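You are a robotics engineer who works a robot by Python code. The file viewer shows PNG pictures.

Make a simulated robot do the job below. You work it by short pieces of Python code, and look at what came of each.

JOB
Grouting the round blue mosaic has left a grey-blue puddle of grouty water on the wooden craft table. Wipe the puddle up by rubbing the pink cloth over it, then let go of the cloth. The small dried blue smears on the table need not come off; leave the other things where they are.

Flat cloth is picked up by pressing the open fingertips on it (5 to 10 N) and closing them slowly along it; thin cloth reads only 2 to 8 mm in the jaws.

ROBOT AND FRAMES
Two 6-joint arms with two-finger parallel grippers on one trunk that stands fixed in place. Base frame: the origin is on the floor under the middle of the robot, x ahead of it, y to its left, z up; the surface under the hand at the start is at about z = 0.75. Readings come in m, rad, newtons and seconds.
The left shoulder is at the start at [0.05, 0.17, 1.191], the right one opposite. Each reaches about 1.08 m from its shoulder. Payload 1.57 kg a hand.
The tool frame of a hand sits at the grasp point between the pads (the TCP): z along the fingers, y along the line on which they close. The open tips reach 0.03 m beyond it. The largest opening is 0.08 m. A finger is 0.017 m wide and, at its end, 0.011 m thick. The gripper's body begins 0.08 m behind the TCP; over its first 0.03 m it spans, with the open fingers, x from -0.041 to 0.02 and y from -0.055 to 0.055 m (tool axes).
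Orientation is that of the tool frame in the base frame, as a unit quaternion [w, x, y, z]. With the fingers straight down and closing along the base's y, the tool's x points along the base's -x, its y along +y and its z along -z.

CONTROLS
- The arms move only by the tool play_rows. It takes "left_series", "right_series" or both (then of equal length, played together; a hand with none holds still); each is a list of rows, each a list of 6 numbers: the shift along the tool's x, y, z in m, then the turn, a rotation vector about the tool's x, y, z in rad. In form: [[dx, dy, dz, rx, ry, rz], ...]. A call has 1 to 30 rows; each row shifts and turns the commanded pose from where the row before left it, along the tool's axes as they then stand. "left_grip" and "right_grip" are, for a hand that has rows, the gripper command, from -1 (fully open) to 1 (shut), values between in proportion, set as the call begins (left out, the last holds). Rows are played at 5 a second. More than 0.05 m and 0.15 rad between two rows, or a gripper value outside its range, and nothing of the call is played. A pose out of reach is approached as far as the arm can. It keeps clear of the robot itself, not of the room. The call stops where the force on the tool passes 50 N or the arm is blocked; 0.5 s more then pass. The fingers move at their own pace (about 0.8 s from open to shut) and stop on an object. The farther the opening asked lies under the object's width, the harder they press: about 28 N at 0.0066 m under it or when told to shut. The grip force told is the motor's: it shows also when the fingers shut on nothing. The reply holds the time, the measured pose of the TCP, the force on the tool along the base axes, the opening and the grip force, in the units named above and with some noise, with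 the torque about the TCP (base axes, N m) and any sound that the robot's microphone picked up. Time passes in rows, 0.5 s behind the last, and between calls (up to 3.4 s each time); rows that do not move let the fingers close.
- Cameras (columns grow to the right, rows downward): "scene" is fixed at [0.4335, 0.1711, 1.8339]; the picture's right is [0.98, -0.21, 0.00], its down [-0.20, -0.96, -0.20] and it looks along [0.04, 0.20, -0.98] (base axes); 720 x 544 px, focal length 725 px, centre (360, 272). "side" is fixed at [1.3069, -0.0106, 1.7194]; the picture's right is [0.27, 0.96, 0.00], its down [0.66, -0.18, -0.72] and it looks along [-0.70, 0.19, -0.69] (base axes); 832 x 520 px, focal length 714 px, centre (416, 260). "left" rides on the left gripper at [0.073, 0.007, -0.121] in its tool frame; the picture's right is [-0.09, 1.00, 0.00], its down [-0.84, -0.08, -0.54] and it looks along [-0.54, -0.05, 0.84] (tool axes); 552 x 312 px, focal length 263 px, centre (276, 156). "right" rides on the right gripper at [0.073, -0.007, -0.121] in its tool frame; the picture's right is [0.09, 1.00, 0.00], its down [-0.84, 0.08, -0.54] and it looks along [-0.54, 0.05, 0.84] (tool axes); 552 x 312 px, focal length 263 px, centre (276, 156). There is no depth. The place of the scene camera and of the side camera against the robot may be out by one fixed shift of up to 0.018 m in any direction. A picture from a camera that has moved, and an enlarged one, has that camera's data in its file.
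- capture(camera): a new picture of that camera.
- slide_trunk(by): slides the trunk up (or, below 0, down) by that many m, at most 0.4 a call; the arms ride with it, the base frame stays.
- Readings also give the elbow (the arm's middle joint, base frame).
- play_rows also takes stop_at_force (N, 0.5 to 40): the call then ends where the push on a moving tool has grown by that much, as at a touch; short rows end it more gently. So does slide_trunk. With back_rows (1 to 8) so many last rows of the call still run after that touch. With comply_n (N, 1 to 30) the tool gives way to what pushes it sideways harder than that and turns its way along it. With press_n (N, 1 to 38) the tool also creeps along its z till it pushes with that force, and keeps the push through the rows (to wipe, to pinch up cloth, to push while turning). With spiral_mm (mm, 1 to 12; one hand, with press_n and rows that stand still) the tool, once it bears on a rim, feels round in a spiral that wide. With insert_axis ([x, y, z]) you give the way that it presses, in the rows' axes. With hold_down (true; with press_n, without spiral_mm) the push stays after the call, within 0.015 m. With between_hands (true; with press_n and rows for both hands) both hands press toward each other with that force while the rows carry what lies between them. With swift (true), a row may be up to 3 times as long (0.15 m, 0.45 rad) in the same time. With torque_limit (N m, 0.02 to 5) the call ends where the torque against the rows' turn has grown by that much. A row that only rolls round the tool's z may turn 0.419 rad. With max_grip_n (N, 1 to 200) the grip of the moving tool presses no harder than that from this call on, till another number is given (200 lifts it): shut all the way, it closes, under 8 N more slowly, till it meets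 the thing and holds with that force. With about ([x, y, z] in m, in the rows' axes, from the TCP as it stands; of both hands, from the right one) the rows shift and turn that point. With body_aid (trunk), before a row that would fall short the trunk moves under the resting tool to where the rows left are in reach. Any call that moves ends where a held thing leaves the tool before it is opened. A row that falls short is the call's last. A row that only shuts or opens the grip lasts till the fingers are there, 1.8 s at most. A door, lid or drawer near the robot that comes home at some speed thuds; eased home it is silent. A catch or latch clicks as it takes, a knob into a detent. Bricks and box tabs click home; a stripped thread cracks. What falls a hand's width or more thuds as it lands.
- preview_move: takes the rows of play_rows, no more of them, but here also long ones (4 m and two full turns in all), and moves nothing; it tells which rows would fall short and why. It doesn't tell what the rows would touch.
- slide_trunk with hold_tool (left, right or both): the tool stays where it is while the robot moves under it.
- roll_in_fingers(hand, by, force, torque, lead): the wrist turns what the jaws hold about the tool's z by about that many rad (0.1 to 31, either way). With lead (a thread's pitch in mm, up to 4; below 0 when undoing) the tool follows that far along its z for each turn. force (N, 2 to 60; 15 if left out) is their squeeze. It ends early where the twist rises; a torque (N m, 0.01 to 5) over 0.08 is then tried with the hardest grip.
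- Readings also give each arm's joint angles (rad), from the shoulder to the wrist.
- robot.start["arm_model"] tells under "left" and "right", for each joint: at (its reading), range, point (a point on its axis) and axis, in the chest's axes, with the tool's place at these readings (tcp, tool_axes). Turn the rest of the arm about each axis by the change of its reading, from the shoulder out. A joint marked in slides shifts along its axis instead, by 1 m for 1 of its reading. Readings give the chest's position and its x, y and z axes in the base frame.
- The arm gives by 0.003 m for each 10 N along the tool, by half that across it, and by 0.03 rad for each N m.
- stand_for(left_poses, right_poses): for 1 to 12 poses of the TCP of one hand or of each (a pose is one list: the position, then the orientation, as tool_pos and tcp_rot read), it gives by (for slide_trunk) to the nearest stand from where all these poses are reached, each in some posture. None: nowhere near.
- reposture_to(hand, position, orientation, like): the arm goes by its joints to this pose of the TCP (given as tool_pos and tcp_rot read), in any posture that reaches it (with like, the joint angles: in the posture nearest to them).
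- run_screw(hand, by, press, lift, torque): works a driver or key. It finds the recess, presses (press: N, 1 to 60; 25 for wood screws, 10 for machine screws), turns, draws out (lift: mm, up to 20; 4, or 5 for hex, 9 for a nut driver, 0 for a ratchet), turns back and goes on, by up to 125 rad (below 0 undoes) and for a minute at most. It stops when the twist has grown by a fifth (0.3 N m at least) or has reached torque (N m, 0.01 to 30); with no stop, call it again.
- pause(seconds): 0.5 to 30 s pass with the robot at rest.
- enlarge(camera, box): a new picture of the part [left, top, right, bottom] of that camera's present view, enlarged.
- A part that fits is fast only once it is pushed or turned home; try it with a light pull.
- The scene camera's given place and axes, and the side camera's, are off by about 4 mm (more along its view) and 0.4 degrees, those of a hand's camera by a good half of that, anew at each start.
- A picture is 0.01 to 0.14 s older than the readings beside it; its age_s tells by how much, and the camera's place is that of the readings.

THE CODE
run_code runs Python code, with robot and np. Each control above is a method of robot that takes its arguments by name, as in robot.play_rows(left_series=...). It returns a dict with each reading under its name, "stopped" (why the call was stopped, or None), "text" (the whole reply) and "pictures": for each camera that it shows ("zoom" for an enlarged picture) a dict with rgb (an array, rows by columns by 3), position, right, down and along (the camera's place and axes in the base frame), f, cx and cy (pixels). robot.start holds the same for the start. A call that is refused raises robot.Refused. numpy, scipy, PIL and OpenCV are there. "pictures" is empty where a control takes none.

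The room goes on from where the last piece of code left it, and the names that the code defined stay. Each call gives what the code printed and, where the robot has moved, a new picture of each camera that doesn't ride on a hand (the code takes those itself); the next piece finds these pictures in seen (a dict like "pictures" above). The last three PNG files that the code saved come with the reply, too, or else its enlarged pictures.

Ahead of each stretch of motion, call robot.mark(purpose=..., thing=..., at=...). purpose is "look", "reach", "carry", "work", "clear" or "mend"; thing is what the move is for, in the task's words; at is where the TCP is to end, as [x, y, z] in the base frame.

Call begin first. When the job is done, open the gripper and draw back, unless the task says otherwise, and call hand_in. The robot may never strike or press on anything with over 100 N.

Request:
begin()

```text
The code runs in /workdir/runs/start0.
time: 0.0
left_tool_pos: [0.7945, 0.1699, 0.9694]
left_tcp_rot: [-0.001, 0.0, 1.0, 0.0]
left_wrist_force: [0.3, 0.2, -1.2]
left_moment: [0.0, 0.02, -0.03]
left_opening: 0.0801
left_gripper_force: 0.2
left_joint angles: [0.0, 0.0, 0.141, 0.201, 0.0, -1.571, 0.0]
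left_elbow: [0.6919, 0.1708, 1.1925]
right_tool_pos: [0.6816, 0.0429, 0.969]
right_tcp_rot: [-0.001, 0.0, 1.0, 0.001]
right_wrist_force: [0.9, -0.4, -0.3]
right_moment: [-0.01, -0.02, 0.02]
right_opening: 0.08
right_gripper_force: 0.0
right_joint angles: [-0.325, 0.0, 0.117, 0.148, 0.0, -1.571, 0.325]
right_elbow: [0.5832, 0.0109, 1.1932]
trunk travel left (down, up): [-0.696, 0.274]
chest position: [0.001, 0.0012, 1.1896]
chest axes: [[1.0, 0.0004, -0.0016], [-0.0004, 1.0, -0.0003], [0.0016, 0.0003, 1.0]]
at 0 s; pictures: scene, side
```

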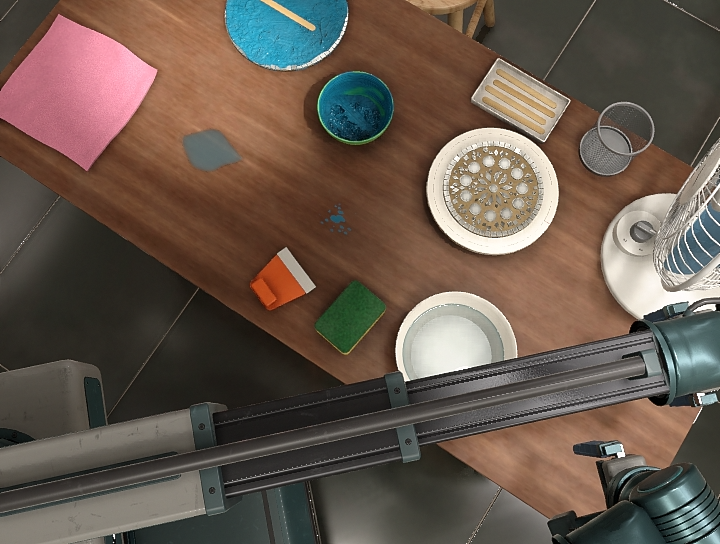

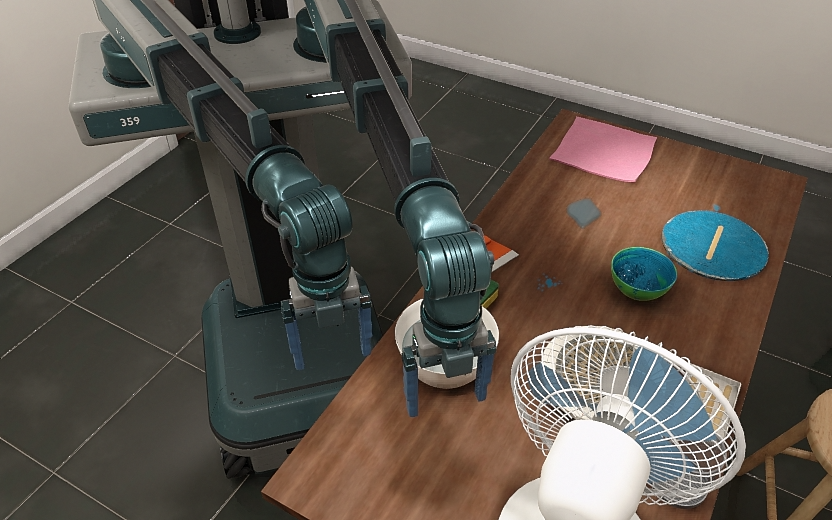

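```python
import json
print(robot.start.keys())
print(robot.start["arm_model"])
P=robot.start["pictures"]
for k,v in P.items():
    print(k,{a:b for a,b in v.items() if a!='rgb'})
def ray(p,u,v):
    d=np.array(p['along'])+np.array(p['right'])*(u-p['cx'])/p['f']+np.array(p['down'])*(v-p['cy'])/p['f']
    return np.array(p['position'],float),d/np.linalg.norm(d)
def onz(p,u,v,z=0.75):
    o,d=ray(p,u,v); return o+d*(z-o[2])/d[2]
def proj(p,X):
    d=np.array(X)-np.array(p['position']); a=d@np.array(p['along'])
    return np.array([p['cx']+p['f']*(d@np.array(p['right']))/a,p['cy']+p['f']*(d@np.array(p['down']))/a])
def tri(*obs):
    A=np.zeros((3,3));b=np.zeros(3)
    for p,u,v in obs:
        o,d=ray(p,u,v);M=np.eye(3)-np.outer(d,d);A+=M;b+=M@o
    X=np.linalg.solve(A,b)
    return X,[np.linalg.norm(np.cross(X-ray(p,u,v)[0],ray(p,u,v)[1])) for p,u,v in obs]
S,D=P['scene'],P['side']
for n,a,b in [('c1',(58,14),(657,137)),('c2',(158,70),(636,181)),('c3',(87,170),(550,158)),('pud',(210,149),(583,211)),('smear',(336,218),(548,283))]:
    print(n,onz(S,*a).round(3),onz(D,*b).round(3),tri((S,*a),(D,*b)))
z1=robot.enlarge(camera='scene',box=[0,0,300,227])
z2=robot.enlarge(camera='side',box=[520,90,800,300])
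```

```text
dict_keys(['stopped', 'text', 'time', 'left_tool_pos', 'left_tcp_rot', 'left_wrist_force', 'left_moment', 'left_opening', 'left_gripper_force', 'left_joint angles', 'left_elbow', 'right_tool_pos', 'right_tcp_rot', 'right_wrist_force', 'right_moment', 'right_opening', 'right_gripper_force', 'right_joint angles', 'right_elbow', 'trunk travel left (down, up)', 'chest position', 'chest axes', 'pictures', 'arm_model'])
{'left': {'at': [0.0, 0.0, 0.14137, 0.20036, 0.0, -1.57027, 0.0], 'range': [[-1.8675, 1.8675], [0.0, 0.0], [0.0, 0.24435], [0.0, 0.24435], [-2.86234, 2.86234], [-2.00713, 2.00713], [-3.00197, 3.00197]], 'point': [[0.0483, 0.1696, -0.1091], [0.0481, 0.1696, 0.0009], [0.4695, 0.1696, 0.0015], [0.6899, 0.1696, 0.0019], [0.6899, 0.1696, 0.0019], [0.7899, 0.1696, 0.002], [0.7901, 0.1696, -0.063]], 'axis': [[-0.0016, -0.0003, 1.0], [0.0, 0.0, 0.0], [1.0, 0.0, 0.0016], [1.0, 0.0, 0.0016], [-1.0, 0.0, -0.0016], [0.0, -1.0, -0.0004], [-0.0022, -0.0004, 1.0]], 'slides': [False, False, True, True, False, False, False], 'tcp': [0.7904, 0.1697, -0.218], 'tool_axes': [[-1.0, 0.0, -0.0022], [0.0, 1.0, 0.0004], [0.0022, 0.0004, -1.0]]}, 'right': {'at': [-0.32515, 0.00017, 0.11641, 0.14765, -0.00035, -1.5701, 0.32481], 'range': [[-1.8675, 1.8675], [0.0, 0.0], [0.0, 0.24435], [0.0, 0.24435], [-2.86234, 2.86234], [-2.00713, 2.00713], [-3.00197, 3.00197]], 'point': [[0.0483, -0.1704, -0.1093], [0.0481, -0.1704, 0.0007], [0.4238, -0.0437, 0.0014], [0.5826, 0.0098, 0.0017], [0.5826, 0.0098, 0.0017], [0.6774, 0.0418, 0.0018], [0.6775, 0.0418, -0.0632]], 'axis': [[0.0016, 0.0003, -1.0], [0.0, 0.0, 0.0], [0.9476, 0.3195, 0.0016], [0.9476, 0.3195, 0.0016], [0.9476, 0.3195, 0.0016], [0.3195, -0.9476, 0.0006], [0.0023, 0.0002, -1.0]], 'slides': [False, False, True, True, False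, False, False], 'tcp': [0.6779, 0.0418, -0.2182], 'tool_axes': [[-1.0, -0.0004, -0.0023], [-0.0004, 1.0, 0.0002], [0.0023, 0.0002, -1.0]]}}
scene {'position': array([0.4335, 0.1711, 1.8339]), 'right': array([ 0.9784, -0.2066,  0.    ]), 'down': array([-0.2023, -0.9581, -0.2028]), 'along': array([ 0.0419,  0.1985, -0.9792]), 'f': 724.7, 'cx': 360.0, 'cy': 272.0, 'age_s': 0.035}
right {'position': array([0.6084, 0.0364, 1.0895]), 'right': array([-0.0922,  0.9958, -0.0011]), 'down': array([0.8369, 0.0781, 0.5416]), 'along': array([ 0.5394,  0.0491, -0.8406]), 'f': 263.4, 'cx': 276.0, 'cy': 156.0, 'age_s': 0.023}
left {'position': array([0.7199, 0.1775, 1.0898]), 'right': array([ 9.110e-02,  9.959e-01, -4.000e-04]), 'down': array([ 0.8368, -0.0764,  0.5421]), 'along': array([ 0.5399, -0.0496, -0.8403]), 'f': 263.4, 'cx': 276.0, 'cy': 156.0, 'age_s': 0.022}
side {'position': array([ 1.3069, -0.0106,  1.7194]), 'right': array([0.2651, 0.9642, 0.    ]), 'down': array([ 0.6646, -0.1827, -0.7245]), 'along': array([-0.6986,  0.1921, -0.6892]), 'f': 714.3, 'cx': 416.0, 'cy': 260.0, 'age_s': 0.032}
c1 [0.082 0.919 0.75 ] [0.064 0.932 0.75 ] (array([0.08850449, 0.91025472, 0.76799583]), [np.float64(0.003276024984782401), np.float64(0.0032760249847825318)])
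c2 [0.229 0.786 0.75 ] [0.208 0.8   0.75 ] (array([0.23324161, 0.7775299 , 0.77147092]), [np.float64(0.0036338589902180436), np.float64(0.00363385899021808)])
c3 [0.094 0.64  0.75 ] [0.076 0.65  0.75 ] (array([0.09957549, 0.63461261, 0.76826366]), [np.float64(0.0024662733345243073), np.float64(0.0024662733345241924)])
pud [0.289 0.634 0.75 ] [0.273 0.641 0.75 ] (array([0.29114375, 0.62843597, 0.76707591]), [np.float64(0.001219488988839393), np.float64(0.0012194889888393155)])
smear [0.461 0.482 0.75 ] [0.452 0.485 0.75 ] (array([0.4609553 , 0.47972827, 0.7599096 ]), [np.float64(0.000344209643833593), np.float64(0.0003442096438334702)])
at 0 s; pictures: 002_zoom.png, 003_zoom.png
```

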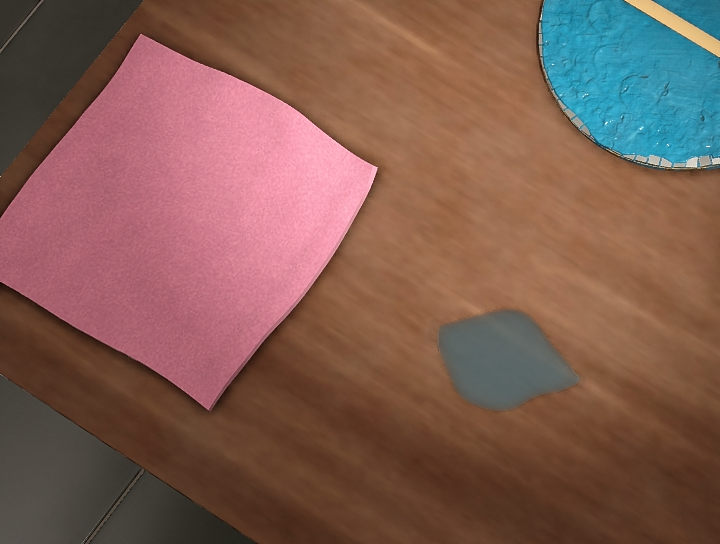

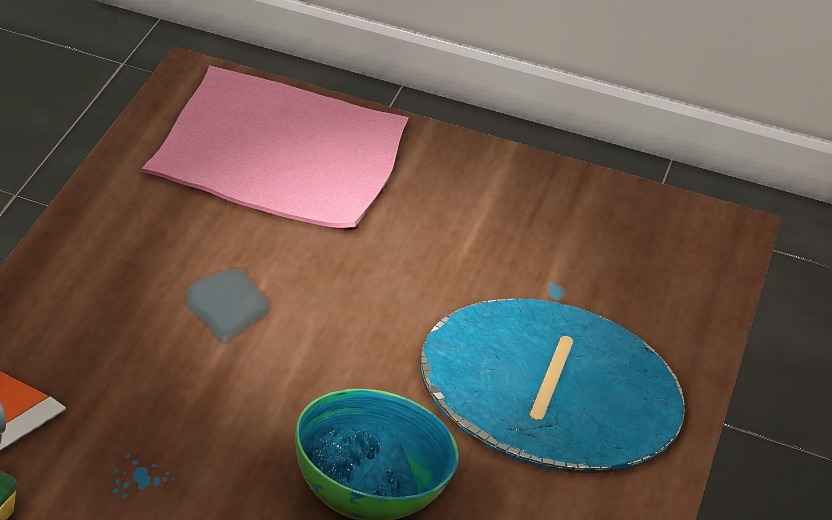

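```python
from PIL import Image
Image.fromarray(np.vstack([P['left']['rgb'],P['right']['rgb']]).astype(np.uint8)).save('hands.png')
for z in (0.75,0.765):
    print(z)
    for n,a in [('tab near-left corner',(561,109)),('far corner',(807,177)),('near right corner',(262,491))]:
        print(n,onz(D,*a,z).round(3))
    for n,a in [('edge1',(0,157)),('edge2',(345,385)),('edge3',(545,517)),('edge4',(60,0)),('edge5',(700,410)),('bowl',(355,110)),('mosaic',(286,20)),('mosaic edge',(232,45)),('spreader',(285,248))]:
        print(n,onz(S,*a,z).round(3))
print('c4',onz(D,576,116,0.768))
r=robot.preview_move(left_series=[[0,0,0.03,0,0,0]]);print(r['text'])
r=robot.preview_move(left_series=[[0,0,0.1,0,0,0]]);print(r['text'])
r=robot.preview_move(left_series=[[0.7,0.6,0.0,0,0,0]]);print(r['text'])
print(robot.stand_for(left_poses=[[0.09,0.775,0.78,0,0,1,0],[0.29,0.63,0.78,0,0,1,0]]))
```

```text
0.75
tab near-left corner [-0.113  0.761  0.75 ]
far corner [0.296 1.177 0.75 ]
near right corner [ 0.739 -0.089  0.75 ]
edge1 [-0.038  0.69   0.75 ]
edge2 [0.423 0.228 0.75 ]
edge3 [ 0.664 -0.013  0.75 ]
edge4 [0.089 0.944 0.75 ]
edge5 [0.926 0.085 0.75 ]
bowl [0.527 0.652 0.75 ]
mosaic [0.448 0.83  0.75 ]
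mosaic edge [0.354 0.805 0.75 ]
spreader [0.375 0.452 0.75 ]
0.765
tab near-left corner [-0.091  0.749  0.765]
far corner [0.312 1.159 0.765]
near right corner [ 0.748 -0.088  0.765]
edge1 [-0.032  0.683  0.765]
edge2 [0.423 0.228 0.765]
edge3 [ 0.661 -0.011  0.765]
edge4 [0.094 0.933 0.765]
edge5 [0.919 0.086 0.765]
bowl [0.525 0.645 0.765]
mosaic [0.448 0.821 0.765]
mosaic edge [0.355 0.796 0.765]
spreader [0.376 0.448 0.765]
c4 [-0.04747812  0.76872509  0.768     ]
left hand would fall short: row 1 (row 1: the arm can't take that pose from this posture; short by 0.029 m and 0.0 rad; no clear posture reaches the last pose from here; with body_aid the robot looks for a place from which the rows are in reach)
left hand would fall short: row 1 (row 1: the arm can't take that pose from this posture; short by 0.099 m and 0.0 rad; the last pose is in reach with the trunk moved by -0.1 m; with body_aid the robot looks for a place from which the rows are in reach)
left hand would fall short: row 1 (row 1: the arm can't take that pose from this posture; short by 0.254 m and 0.0 rad; another posture of the arm reaches the last pose; with body_aid the robot looks for a place from which the rows are in reach)
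{'stopped': None, 'text': 'by: None', 'by': None, 'pictures': {}}
at 0 s; pictures: scene, side, hands.png
```

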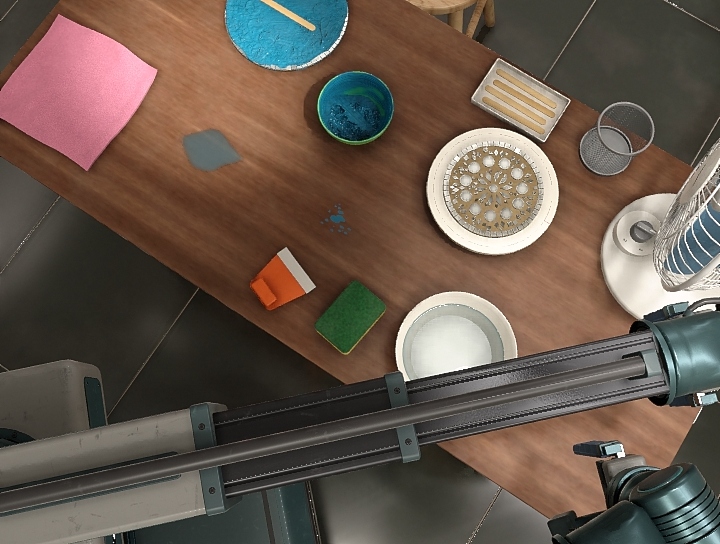

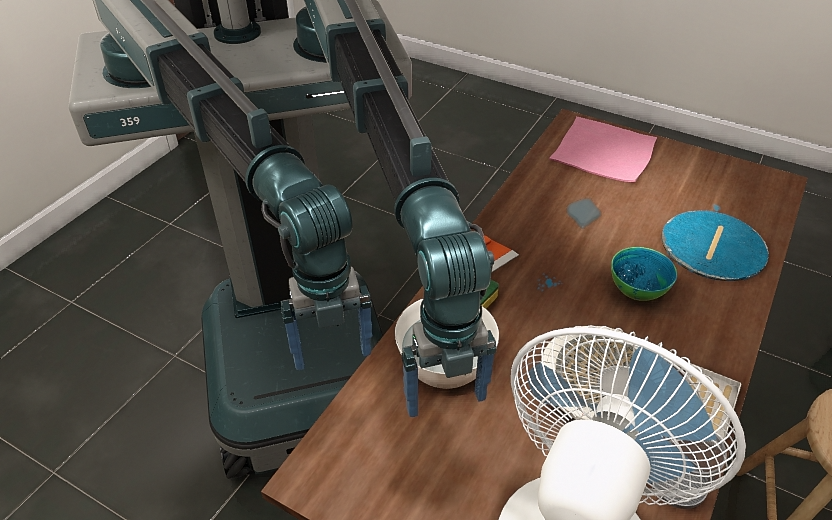

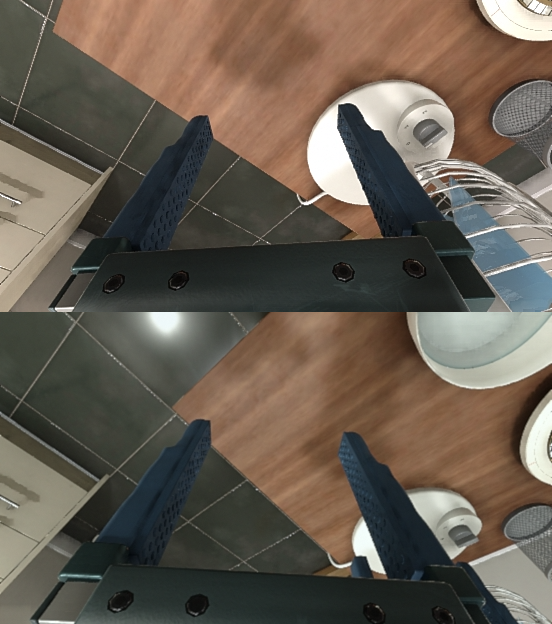

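```python
L,Rr=P['left'],P['right']
print('corner by hand cams',tri((L,54,33),(Rr,172,95)), onz(L,54,33),onz(Rr,172,95),onz(D,262,491))
for c in ([0.7945,0.1699],[0.6816,0.0429]):
    for s in (-1,1):
        print(proj(D,[c[0],c[1]+s*0.0455,0.939]).round(1),proj(S,[c[0],c[1]+s*0.0455,0.939]).round(1))
print(robot.stand_for(left_poses=[[0.09,0.775,0.7694,0,0,1,0],[0.29,0.63,0.7694,0,0,1,0]])['text'])
for z in (0.95,1.0,1.05,1.1,1.15,1.2):
    print(z,'scene cage',onz(S,654,258,z).round(3),onz(S,668,290,z).round(3),onz(S,719,140,z).round(3),'side cage',onz(D,512,375,z).round(3),onz(D,600,326,z).round(3),onz(D,745,450,z).round(3))
z1=robot.enlarge(camera='scene',box=[520,260,720,480])
z2=robot.enlarge(camera='side',box=[260,280,540,455])
```

```text
corner by hand cams (array([ 0.74335047, -0.09163878,  0.74619462]), [np.float64(0.0009888647135083966), np.float64(0.0009888647135083196)]) [ 0.74239294 -0.08775185  0.75      ] [ 0.74270626 -0.09093639  0.75      ] [ 0.73919177 -0.08918225  0.75      ]
[411.6 415.1] [658.1 397.9]
[478.4 399.6] [637.  325.1]
[300.4 368.6] [596.9 525.2]
[365.5 354.7] [576.4 447.3]
by: -0.2
0.95 scene cage [0.835 0.292 0.95 ] [0.84  0.249 0.95 ] [0.962 0.425 0.95 ] side cage [0.776 0.268 0.95 ] [0.728 0.42  0.95 ] [0.958 0.502 0.95 ]
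1.0 scene cage [0.812 0.285 1.   ] [0.817 0.245 1.   ] [0.932 0.411 1.   ] side cage [0.811 0.25  1.   ] [0.766 0.392 1.   ] [0.981 0.469 1.   ]
1.05 scene cage [0.789 0.278 1.05 ] [0.794 0.24  1.05 ] [0.902 0.396 1.05 ] side cage [0.845 0.232 1.05 ] [0.803 0.364 1.05 ] [1.004 0.435 1.05 ]
1.1 scene cage [0.767 0.271 1.1  ] [0.771 0.236 1.1  ] [0.872 0.382 1.1  ] side cage [0.88  0.214 1.1  ] [0.841 0.336 1.1  ] [1.026 0.402 1.1  ]
1.15 scene cage [0.744 0.265 1.15 ] [0.748 0.231 1.15 ] [0.842 0.368 1.15 ] side cage [0.914 0.196 1.15 ] [0.878 0.308 1.15 ] [1.049 0.369 1.15 ]
1.2 scene cage [0.721 0.258 1.2  ] [0.725 0.227 1.2  ] [0.813 0.353 1.2  ] side cage [0.949 0.178 1.2  ] [0.916 0.28  1.2  ] [1.071 0.335 1.2  ]
at 0 s; pictures: scene, side, 010_zoom.png, 011_zoom.png
```

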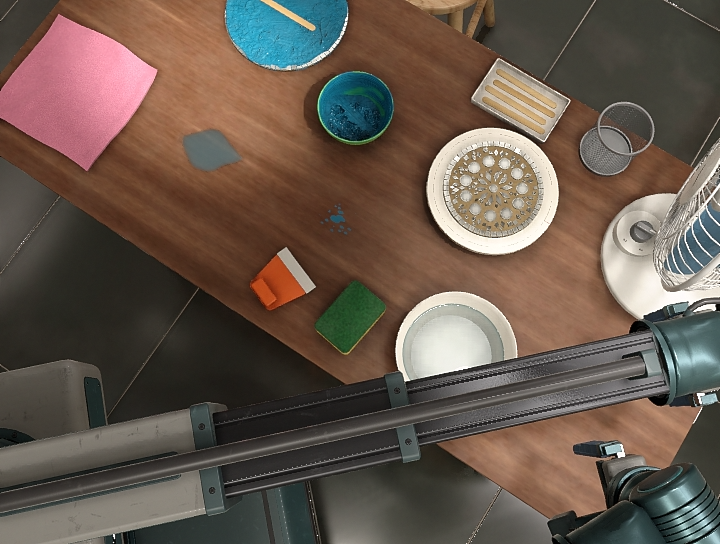

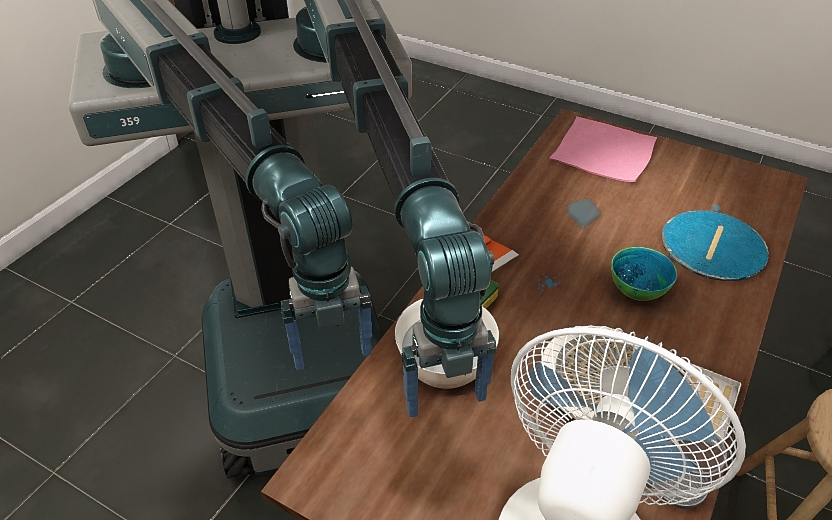

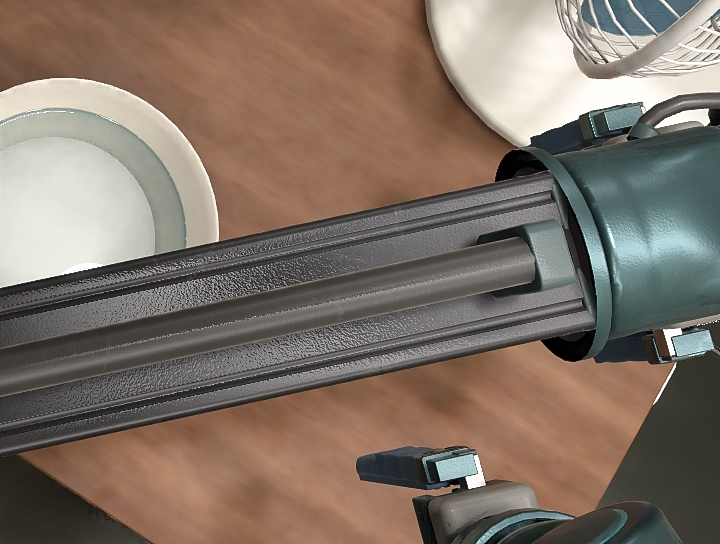

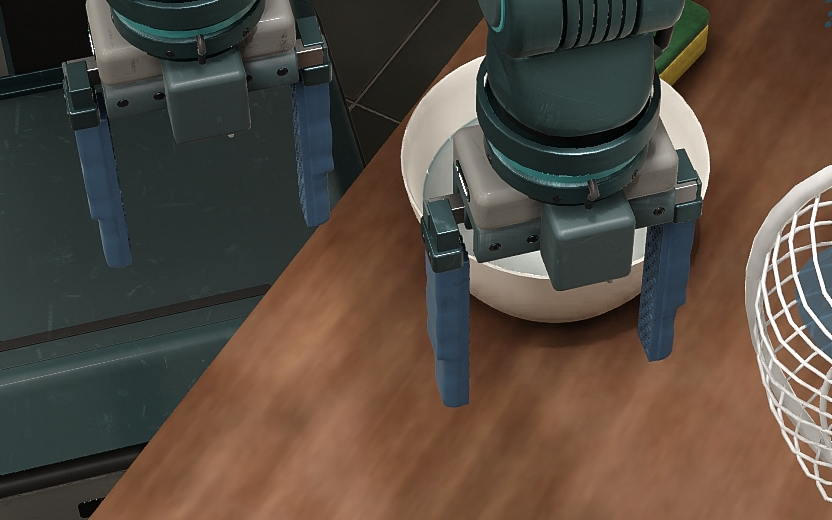

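```python
from scipy.spatial.transform import Rotation as Rot
def Rq(q): return Rot.from_quat([q[1],q[2],q[3],q[0]]).as_matrix()
def yaw_of(q):
    R=Rq(q); return np.arctan2(-R[1,0],-R[0,0])
def rows_from(pts,yaws):
    rows=[]
    for i in range(1,len(pts)):
        d=np.array(pts[i])-np.array(pts[i-1]);a=yaws[i-1]
        rows.append([float(-np.cos(a)*d[0]-np.sin(a)*d[1]),float(-np.sin(a)*d[0]+np.cos(a)*d[1]),0.,0.,0.,float(-(yaws[i]-yaws[i-1]))])
    return rows
def prof(n,ramp=5):
    v=np.array([min(1,(i+.5)/ramp,(n-i-.5)/ramp) for i in range(n)]);v=np.sin(v*np.pi/2)
    return np.r_[0,np.cumsum(v)/v.sum()]
def resample(C,s):
    l=np.r_[0,np.cumsum(np.linalg.norm(np.diff(C,axis=0),axis=1))]
    return np.c_[np.interp(s*l[-1],l,C[:,0]),np.interp(s*l[-1],l,C[:,1])],l[-1]
t=np.linspace(0,1,400)[:,None]
B=[np.array(x) for x in ([0.7945,0.1699],[0.54,0.17],[0.44,0.56],[0.095,0.79])]
C=(1-t)**3*B[0]+3*(1-t)**2*t*B[1]+3*(1-t)*t**2*B[2]+t**3*B[3]
N=26;s=prof(N);pts,Ln=resample(C,s)
w=np.clip((s-0.1)/0.9,0,1);yaws=np.radians(47)*(3*w**2-2*w**3)
lrows=rows_from(pts,yaws)
sr=np.r_[prof(12,4),np.ones(N-12)]
rp=np.array([0.6816,0.0429])+sr[:,None]*(np.array([0.485,-0.024])-np.array([0.6816,0.0429]))
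rrows=rows_from(rp,np.zeros(N+1))
print(Ln,np.linalg.norm(np.array(lrows)[:,:3],axis=1).max(),np.linalg.norm(pts-[0.049,0.171],axis=1).round(3))
print(pts[:8].round(3))
print(robot.preview_move(left_series=lrows,right_series=rrows)['text'])
```

```text
0.9556689733796475 0.04267817047114972 [0.746 0.739 0.719 0.69  0.654 0.617 0.584 0.556 0.532 0.512 0.497 0.486
 0.479 0.476 0.476 0.48  0.487 0.497 0.509 0.524 0.54  0.558 0.576 0.594
 0.608 0.617 0.621]
[[0.794 0.17 ]
 [0.788 0.17 ]
 [0.768 0.171]
 [0.739 0.176]
 [0.703 0.188]
 [0.665 0.207]
 [0.63  0.232]
 [0.598 0.259]]
left hand would fall short: row 14 (row 14: joint 2 at its end (1 is at the shoulder); short by 0.01 m and 0.017 rad; another posture of the arm reaches the last pose; with body_aid the robot looks for a place from which the rows are in reach)
at 0 s; pictures: scene, side
```

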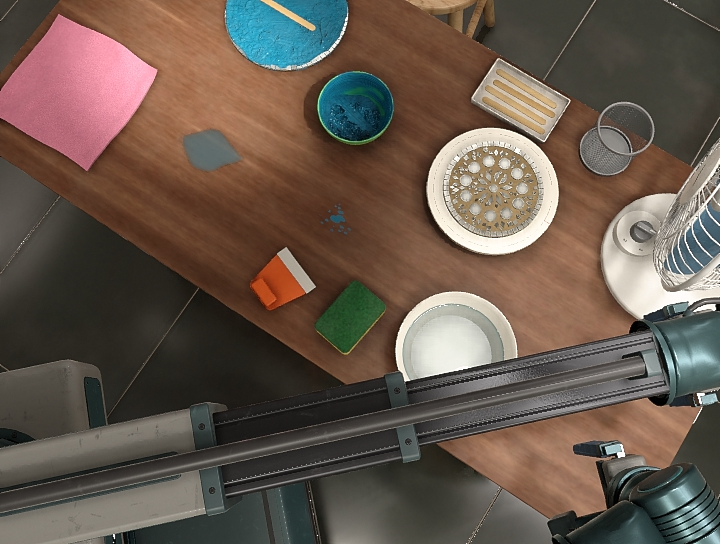

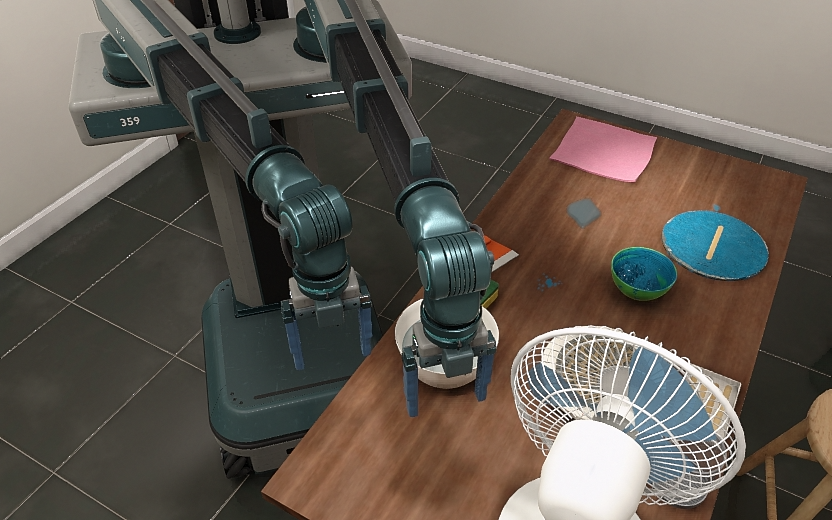

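```python
B=[np.array(x) for x in ([0.7945,0.1699],[0.56,0.17],[0.53,0.63],[0.095,0.79])]
C=(1-t)**3*B[0]+3*(1-t)**2*t*B[1]+3*(1-t)*t**2*B[2]+t**3*B[3]
N=26;s=prof(N);pts,Ln=resample(C,s)
lrows=rows_from(pts,yaws)
print(Ln,np.linalg.norm(np.array(lrows)[:,:3],axis=1).max(),np.linalg.norm(pts-[0.049,0.171],axis=1).round(3))
print(pts[:10].round(3))
print(robot.preview_move(left_series=lrows,right_series=rrows)['text'])
tp=[[0.7945,0.1699],[0.6,0.3],[0.4,0.62],[0.095,0.79],[0.28,0.635],[0.26,0.61],[0.25,0.595],[0.24,0.58],[0.23,0.565],[0.22,0.55]]
ty=np.radians([0,0,20,47,47,47,47,47,47,47])
print(np.linalg.norm(np.array(tp)-[0.049,0.171],axis=1).round(3))
print(robot.preview_move(left_series=rows_from(tp,ty))['text'])
```

```text
0.9612147561321828 0.042925784772412906 [0.746 0.739 0.719 0.69  0.656 0.624 0.597 0.576 0.559 0.546 0.538 0.532
 0.529 0.529 0.531 0.535 0.541 0.548 0.556 0.565 0.575 0.585 0.596 0.606
 0.614 0.619 0.621]
[[0.794 0.17 ]
 [0.788 0.17 ]
 [0.768 0.172]
 [0.739 0.179]
 [0.705 0.196]
 [0.671 0.221]
 [0.641 0.252]
 [0.613 0.285]
 [0.588 0.32 ]
 [0.564 0.355]]
left hand would fall short: row 14 (row 14: the arm can't take that pose from this posture; short by 0.01 m and 0.017 rad; another posture of the arm reaches the last pose; with body_aid the robot looks for a place from which the rows are in reach)
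[0.746 0.566 0.57  0.621 0.518 0.487 0.469 0.451 0.434 0.416]
left hand would fall short: row 3, 4, 5, 6 (row 3: the arm can't take that pose from this posture; short by 0.311 m and 0.419 rad; another posture of the arm reaches the last pose; with body_aid the robot looks for a place from which the rows are in reach)
at 0 s; pictures: scene, side
```

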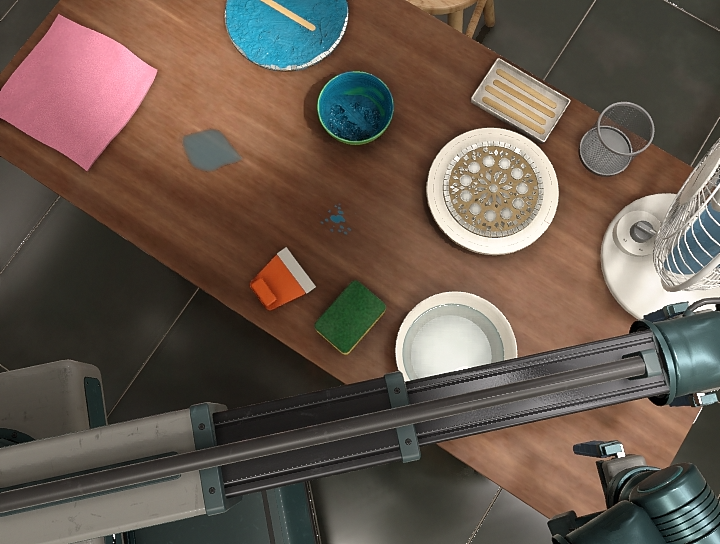

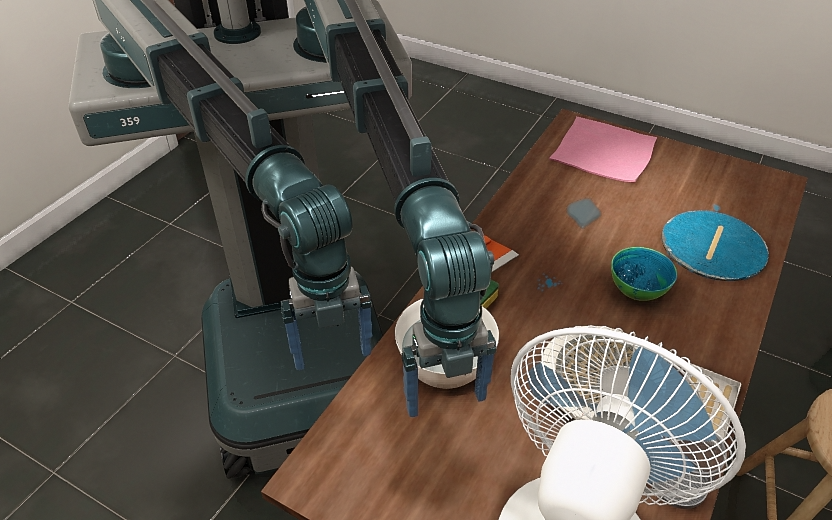

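```python
def pv(**k): print('   ',robot.preview_move(**k)['text'][:230])
print('left only');pv(left_series=lrows)
print('right only');pv(right_series=rrows)
for dz in (-0.003,-0.0015,0.0015):
    rr=[list(r) for r in lrows]
    for r in rr: r[2]=dz/N
    print('dz',dz);pv(left_series=rr)
for n in (24,28,30):
    s_=prof(n);p_,_=resample(C,s_);w_=np.clip((s_-0.1)/0.9,0,1)
    for a in (47,86):
        print(n,a);pv(left_series=rows_from(p_,np.radians(a)*(3*w_**2-2*w_**3)))
```

```text
left only
    left hand would fall short: row 14 (row 14: the arm can't take that pose from this posture; short by 0.01 m and 0.017 rad; another posture of the arm reaches the last pose; with body_aid the robot looks for a place from which the 
right only
    every row is in reach
dz -0.003
    left hand would fall short: row 14 (row 14: the arm can't take that pose from this posture; short by 0.041 m and 0.052 rad; no clear posture reaches the last pose from here; with body_aid the robot looks for a place from which the
dz -0.0015
    left hand would fall short: row 14 (row 14: the arm can't take that pose from this posture; short by 0.041 m and 0.052 rad; no clear posture reaches the last pose from here; with body_aid the robot looks for a place from which the
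dz 0.0015
    every row is in reach
24 47
    left hand would fall short: row 14 (row 14: the arm can't take that pose from this posture; short by 0.012 m and 0.017 rad; another posture of the arm reaches the last pose; with body_aid the robot looks for a place from which the
24 86
    left hand would fall short: row 14 (row 14: the arm can't take that pose from this posture; short by 0.012 m and 0.035 rad; another posture of the arm reaches the last pose; with body_aid the robot looks for a place from which the
28 47
    left hand would fall short: row 16, 20 (row 16: the arm can't take that pose from this posture; short by 0.031 m and 0.035 rad; another posture of the arm reaches the last pose; with body_aid the robot looks for a place from which
28 86
    left hand would fall short: row 16, 20 (row 16: the arm can't take that pose from this posture; short by 0.031 m and 0.07 rad; another posture of the arm reaches the last pose; with body_aid the robot looks for a place from which 
30 47
    left hand would fall short: row 16, 20, 25, 28 (row 16: the arm can't take that pose from this posture; short by 0.025 m and 0.035 rad; another posture of the arm reaches the last pose; with body_aid the robot looks for a place fr
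30 86
    left hand would fall short: row 16, 20, 25, 28 (row 16: the arm can't take that pose from this posture; short by 0.025 m and 0.07 rad; another posture of the arm reaches the last pose; with body_aid the robot looks for a place fro
at 0 s; pictures: scene, side
```

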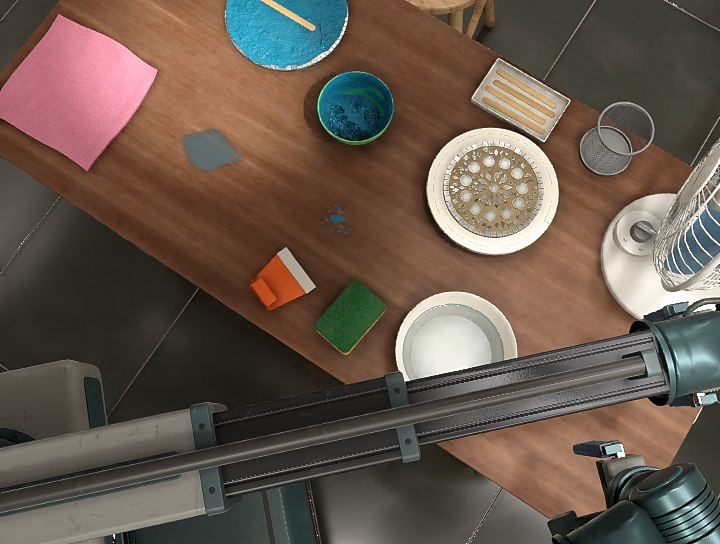

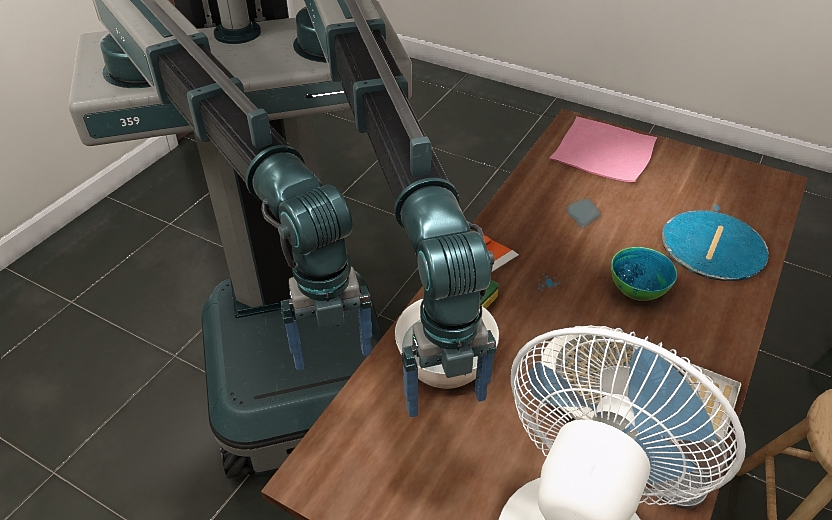

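```python
print(robot.start['left_tcp_rot'],robot.start['right_tcp_rot'],Rq(robot.start['left_tcp_rot']))
def ok(**k): return robot.preview_move(**k)['text'].startswith('every row')
B=[np.array(x) for x in ([0.7945,0.1699],[0.55,0.17],[0.48,0.59],[0.095,0.79])]
C=(1-t)**3*B[0]+3*(1-t)**2*t*B[1]+3*(1-t)*t**2*B[2]+t**3*B[3]
pts,Ln=resample(C,s)
def rows_full(pts,dyaws,R0,dz=0.):
    # level path in the base frame, turning about the base's z; dz is total extra shift along tool z
    rows=[];R=R0.copy();n=len(pts)-1
    for i in range(1,n+1):
        d=np.r_[np.array(pts[i])-np.array(pts[i-1]),0.]
        sh=R.T@d;sh[2]+=dz/n
        rv=np.array([0,0,dyaws[i]-dyaws[i-1]])
        rows.append([float(x) for x in np.r_[sh,R.T@rv]])
        R=Rot.from_rotvec(rv).as_matrix()@R
    return rows
R0=Rq(robot.start['left_tcp_rot'])
for dz in np.arange(-0.002,0.0031,0.0005):
    print(round(dz,4),ok(left_series=rows_full(pts,yaws,R0,dz)),ok(right_series=rows_full(rp,np.zeros(N+1),Rq(robot.start['right_tcp_rot']),dz)))
```

```text
[-0.001, 0.0, 1.0, 0.0] [-0.001, 0.0, 1.0, 0.001] [[-0.999998  0.       -0.002   ]
 [ 0.        1.        0.      ]
 [ 0.002     0.       -0.999998]]
-0.002 False True
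-0.0015 False True
-0.001 False True
-0.0005 False True
0.0 False True
0.0005 False True
0.001 True True
0.0015 True True
0.002 True True
0.0025 False True
0.003 False True
at 0 s; pictures: scene, side
```

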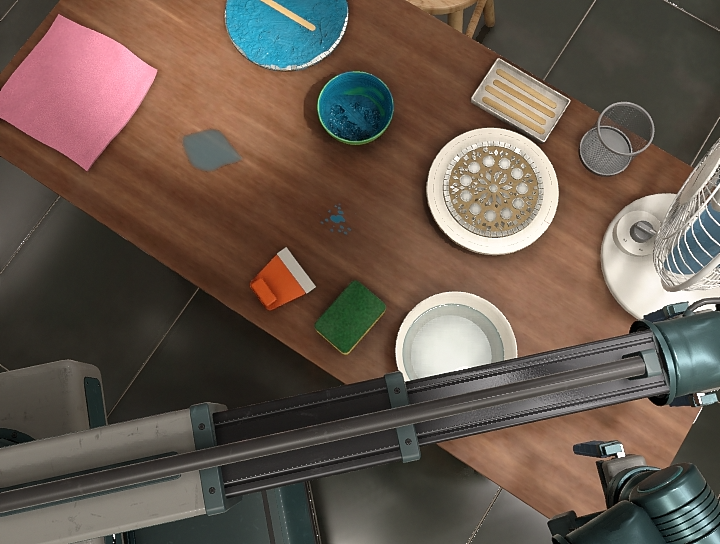

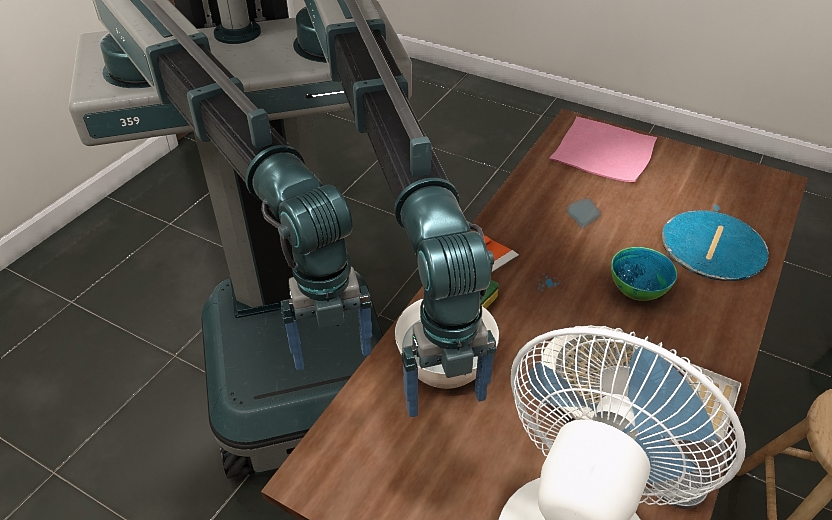

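```python
lrows=rows_full(pts,yaws,R0,0.0015)
rrows=rows_full(rp,np.zeros(N+1),Rq(robot.start['right_tcp_rot']),0.0004)
assert ok(left_series=lrows,right_series=rrows)
robot.mark(purpose='reach',thing='pink cloth',at=[0.095,0.79,0.783])
r=robot.play_rows(left_series=lrows,right_series=rrows)
print(r['text'])
c=robot.capture(camera='left');H1=c['pictures']['left']
Image.fromarray(H1['rgb'].astype(np.uint8)).resize((1104,624),Image.LANCZOS).save('h1.png')
```

```text
time: 2.1
left_tool_pos: [0.662, 0.2149, 0.969]
left_tcp_rot: [-0.001, 0.0, 1.0, 0.0]
left_wrist_force: [0.3, 0.2, -0.6]
left_moment: [0.01, 0.0, -0.02]
left_opening: 0.0801
left_gripper_force: 0.0
left_joint angles: [0.072, 0.0, 0.079, 0.134, 0.0, -1.571, -0.072]
left_elbow: [0.5603, 0.2087, 1.1915]
right_tool_pos: [0.6145, 0.0195, 0.9681]
right_tcp_rot: [-0.001, 0.0, 1.0, 0.001]
right_wrist_force: [0.5, 0.3, -0.4]
right_moment: [-0.03, 0.0, -0.02]
right_opening: 0.08
right_gripper_force: 0.0
right_joint angles: [-0.323, 0.0, 0.082, 0.112, 0.0, -1.571, 0.323]
right_elbow: [0.5207, -0.013, 1.1897]
right hand out of reach, approached as far as the arm can: row 5 (row 5: the arm can't take that pose from this posture; short by 0.012 m and 0.0 rad)
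left joints allow a turn about the tool's z of: [2.793, -2.967]
right joints allow a turn about the tool's z of: [2.618, -3.316]
trunk travel left (down, up): [-0.696, 0.274]
chest position: [0.0005, 0.0012, 1.1896]
chest axes: [[1.0, 0.0, -0.0012], [0.0, 1.0, -0.0003], [0.0012, 0.0003, 1.0]]
at 2 s; pictures: scene, side, h1.png
```

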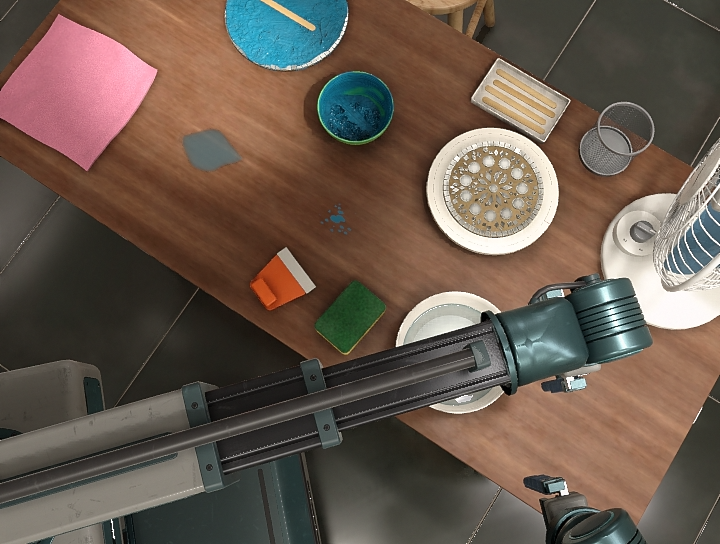

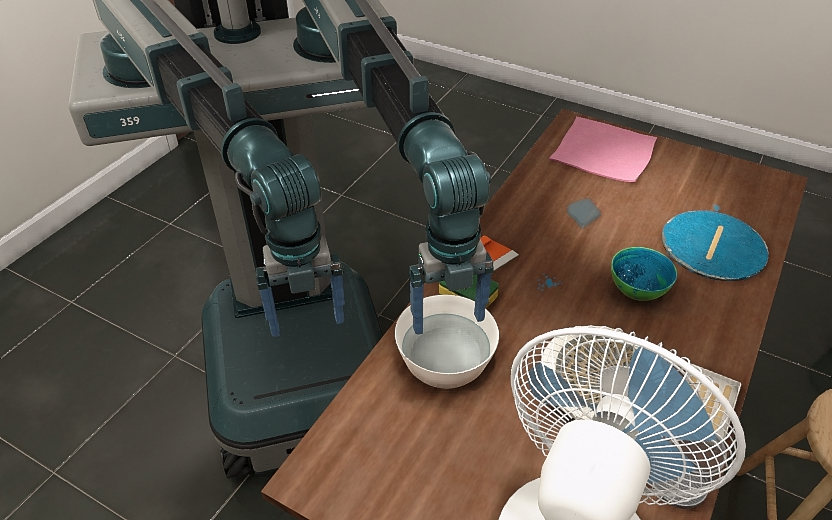

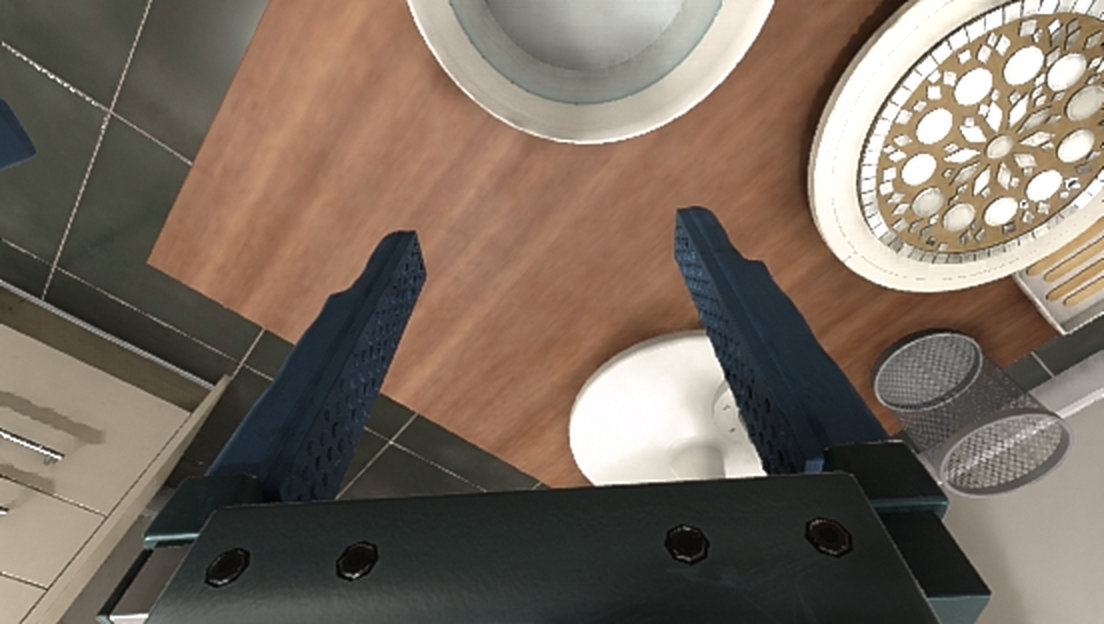

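```python
last=r
for hand in ('left','right'):
    for dz in (-0.006,-0.004,-0.003,-0.002,-0.001,0,0.001,0.002,0.003,0.004,0.006):
        out=[]
        for mv in ([0.02,0],[-0.02,0],[0,0.02 if hand=='left' else -0.02]):
            rr=[[mv[0],mv[1],dz,0,0,0]]+[[mv[0],mv[1],0,0,0,0]]*5
            tx=robot.preview_move(**{hand+'_series':rr})['text']
            out.append('ok' if tx.startswith('every') else tx.split('short: ')[1].split(' (')[0]+' '+tx.split('short by ')[1][:7])
        print(hand,dz,out)
```

```text
left -0.006 ['row 1 0.016 m', 'row 1 0.017 m', 'row 1 0.016 m']
left -0.004 ['row 1 0.011 m', 'row 1 0.011 m', 'row 1 0.011 m']
left -0.003 ['row 1 0.01 m ', 'row 1 0.011 m', 'row 1 0.01 m ']
left -0.002 ['row 2 0.01 m ', 'row 2 0.01 m ', 'row 2 0.01 m ']
left -0.001 ['ok', 'ok', 'ok']
left 0 ['ok', 'ok', 'ok']
left 0.001 ['ok', 'ok', 'ok']
left 0.002 ['row 5 0.011 m', 'row 5 0.01 m ', 'row 5 0.011 m']
left 0.003 ['row 1 0.01 m ', 'row 1 0.011 m', 'row 1 0.01 m ']
left 0.004 ['row 1 0.01 m ', 'row 1 0.011 m', 'row 1 0.01 m ']
left 0.006 ['row 1 0.017 m', 'row 1 0.018 m', 'row 1 0.017 m']
right -0.006 ['row 1 0.022 m', 'row 1 0.022 m', 'row 1 0.021 m']
right -0.004 ['row 1 0.021 m', 'row 1 0.021 m', 'row 1 0.021 m']
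right -0.003 ['row 1 0.021 m', 'row 1 0.021 m', 'row 1 0.02 m ']
right -0.002 ['row 1 0.021 m', 'row 1 0.021 m', 'row 1 0.02 m ']
right -0.001 ['row 1 0.011 m', 'row 1 0.011 m', 'row 1 0.01 m ']
right 0 ['row 1 0.01 m ', 'row 1 0.01 m ', 'row 1 0.01 m ']
right 0.001 ['ok', 'ok', 'ok']
right 0.002 ['ok', 'ok', 'ok']
right 0.003 ['ok', 'ok', 'ok']
right 0.004 ['ok', 'ok', 'ok']
right 0.006 ['row 1 0.009 m', 'row 1 0.009 m', 'row 1 0.009 m']
at 2 s; pictures: scene, side
```

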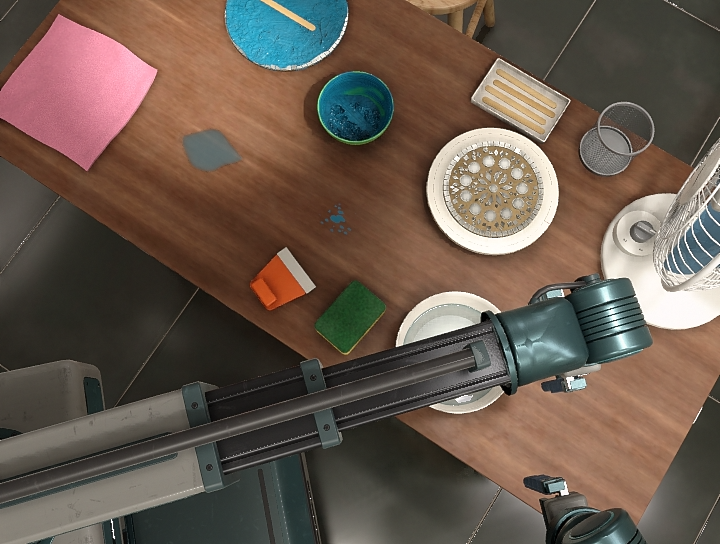

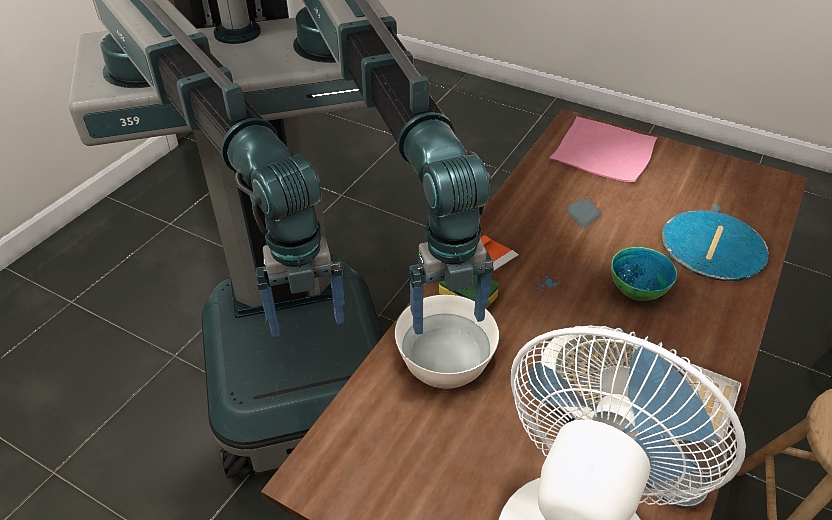

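```python
import time
def band(hand,prefix):
    # centre of the accepted dz after the prefix rows
    def good(dz):
        rr=prefix+[[0,0,dz,0,0,0],[0.0,0.02 if hand=='left' else -0.02,0,0,0,0]]
        return ok(**{hand+'_series':rr})
    g=None
    for d in (0,0.002,-0.002,0.004,-0.004,0.007,-0.007):
        if good(d): g=d;break
    if g is None: return None
    e=[]
    for sg in (-1,1):
        a,b=g,g+sg*0.0048
        for _ in range(4):
            m=(a+b)/2
            if good(m): a=m
            else: b=m
        e.append((a+b)/2)
    return (e[0]+e[1])/2,e[1]-e[0]
def centre(hand,rows,cps):
    rows=[list(x) for x in rows];prev=0
    b=band(hand,[]);print(hand,'start',b);rows[0][2]+=b[0]
    for k in cps:
        b=band(hand,rows[:k]);print(hand,k,b)
        for i in range(prev,k): rows[i][2]+=b[0]/(k-prev)
        prev=k
    return rows
t0=time.time()
p0=np.array(last['left_tool_pos'][:2])
B=[p0,np.array([0.53,0.45]),np.array([0.35,0.64]),np.array([0.095,0.79])]
C=(1-t)**3*B[0]+3*(1-t)**2*t*B[1]+3*(1-t)*t**2*B[2]+t**3*B[3]
N=22;s=prof(N,4);pts,Ln=resample(C,s)
yaws=np.radians(47)*s
lrows=centre('left',rows_from(pts,yaws),[6,11,16,22])
sr=np.r_[prof(10,3),np.ones(N-10)];q0=np.array(last['right_tool_pos'][:2])
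rp=q0+sr[:,None]*(np.array([0.485,-0.024])-q0)
rrows=centre('right',rows_from(rp,np.zeros(N+1)),[10])
print(np.linalg.norm(np.array(lrows)[:,:3],axis=1).max(),np.linalg.norm(pts-[0.049,0.171],axis=1).min())
pv(left_series=lrows,right_series=rrows);print(time.time()-t0)
```

```text
left start (0.0006000000000000001, 0.0051)
left 6 (-0.0012000000000000001, 0.0045)
left 11 (0.00135, 0.0048)
left 16 None
Traceback (most recent call last):
  File "code10", line 35, in <module>
    lrows=centre('left',rows_from(pts,yaws),[6,11,16,22])
  File "code10", line 26, in centre
    for i in range(prev,k): rows[i][2]+=b[0]/(k-prev)
                                        ~^^^
TypeError: 'NoneType' object is not subscriptable
at 2 s; pictures: scene, side
```

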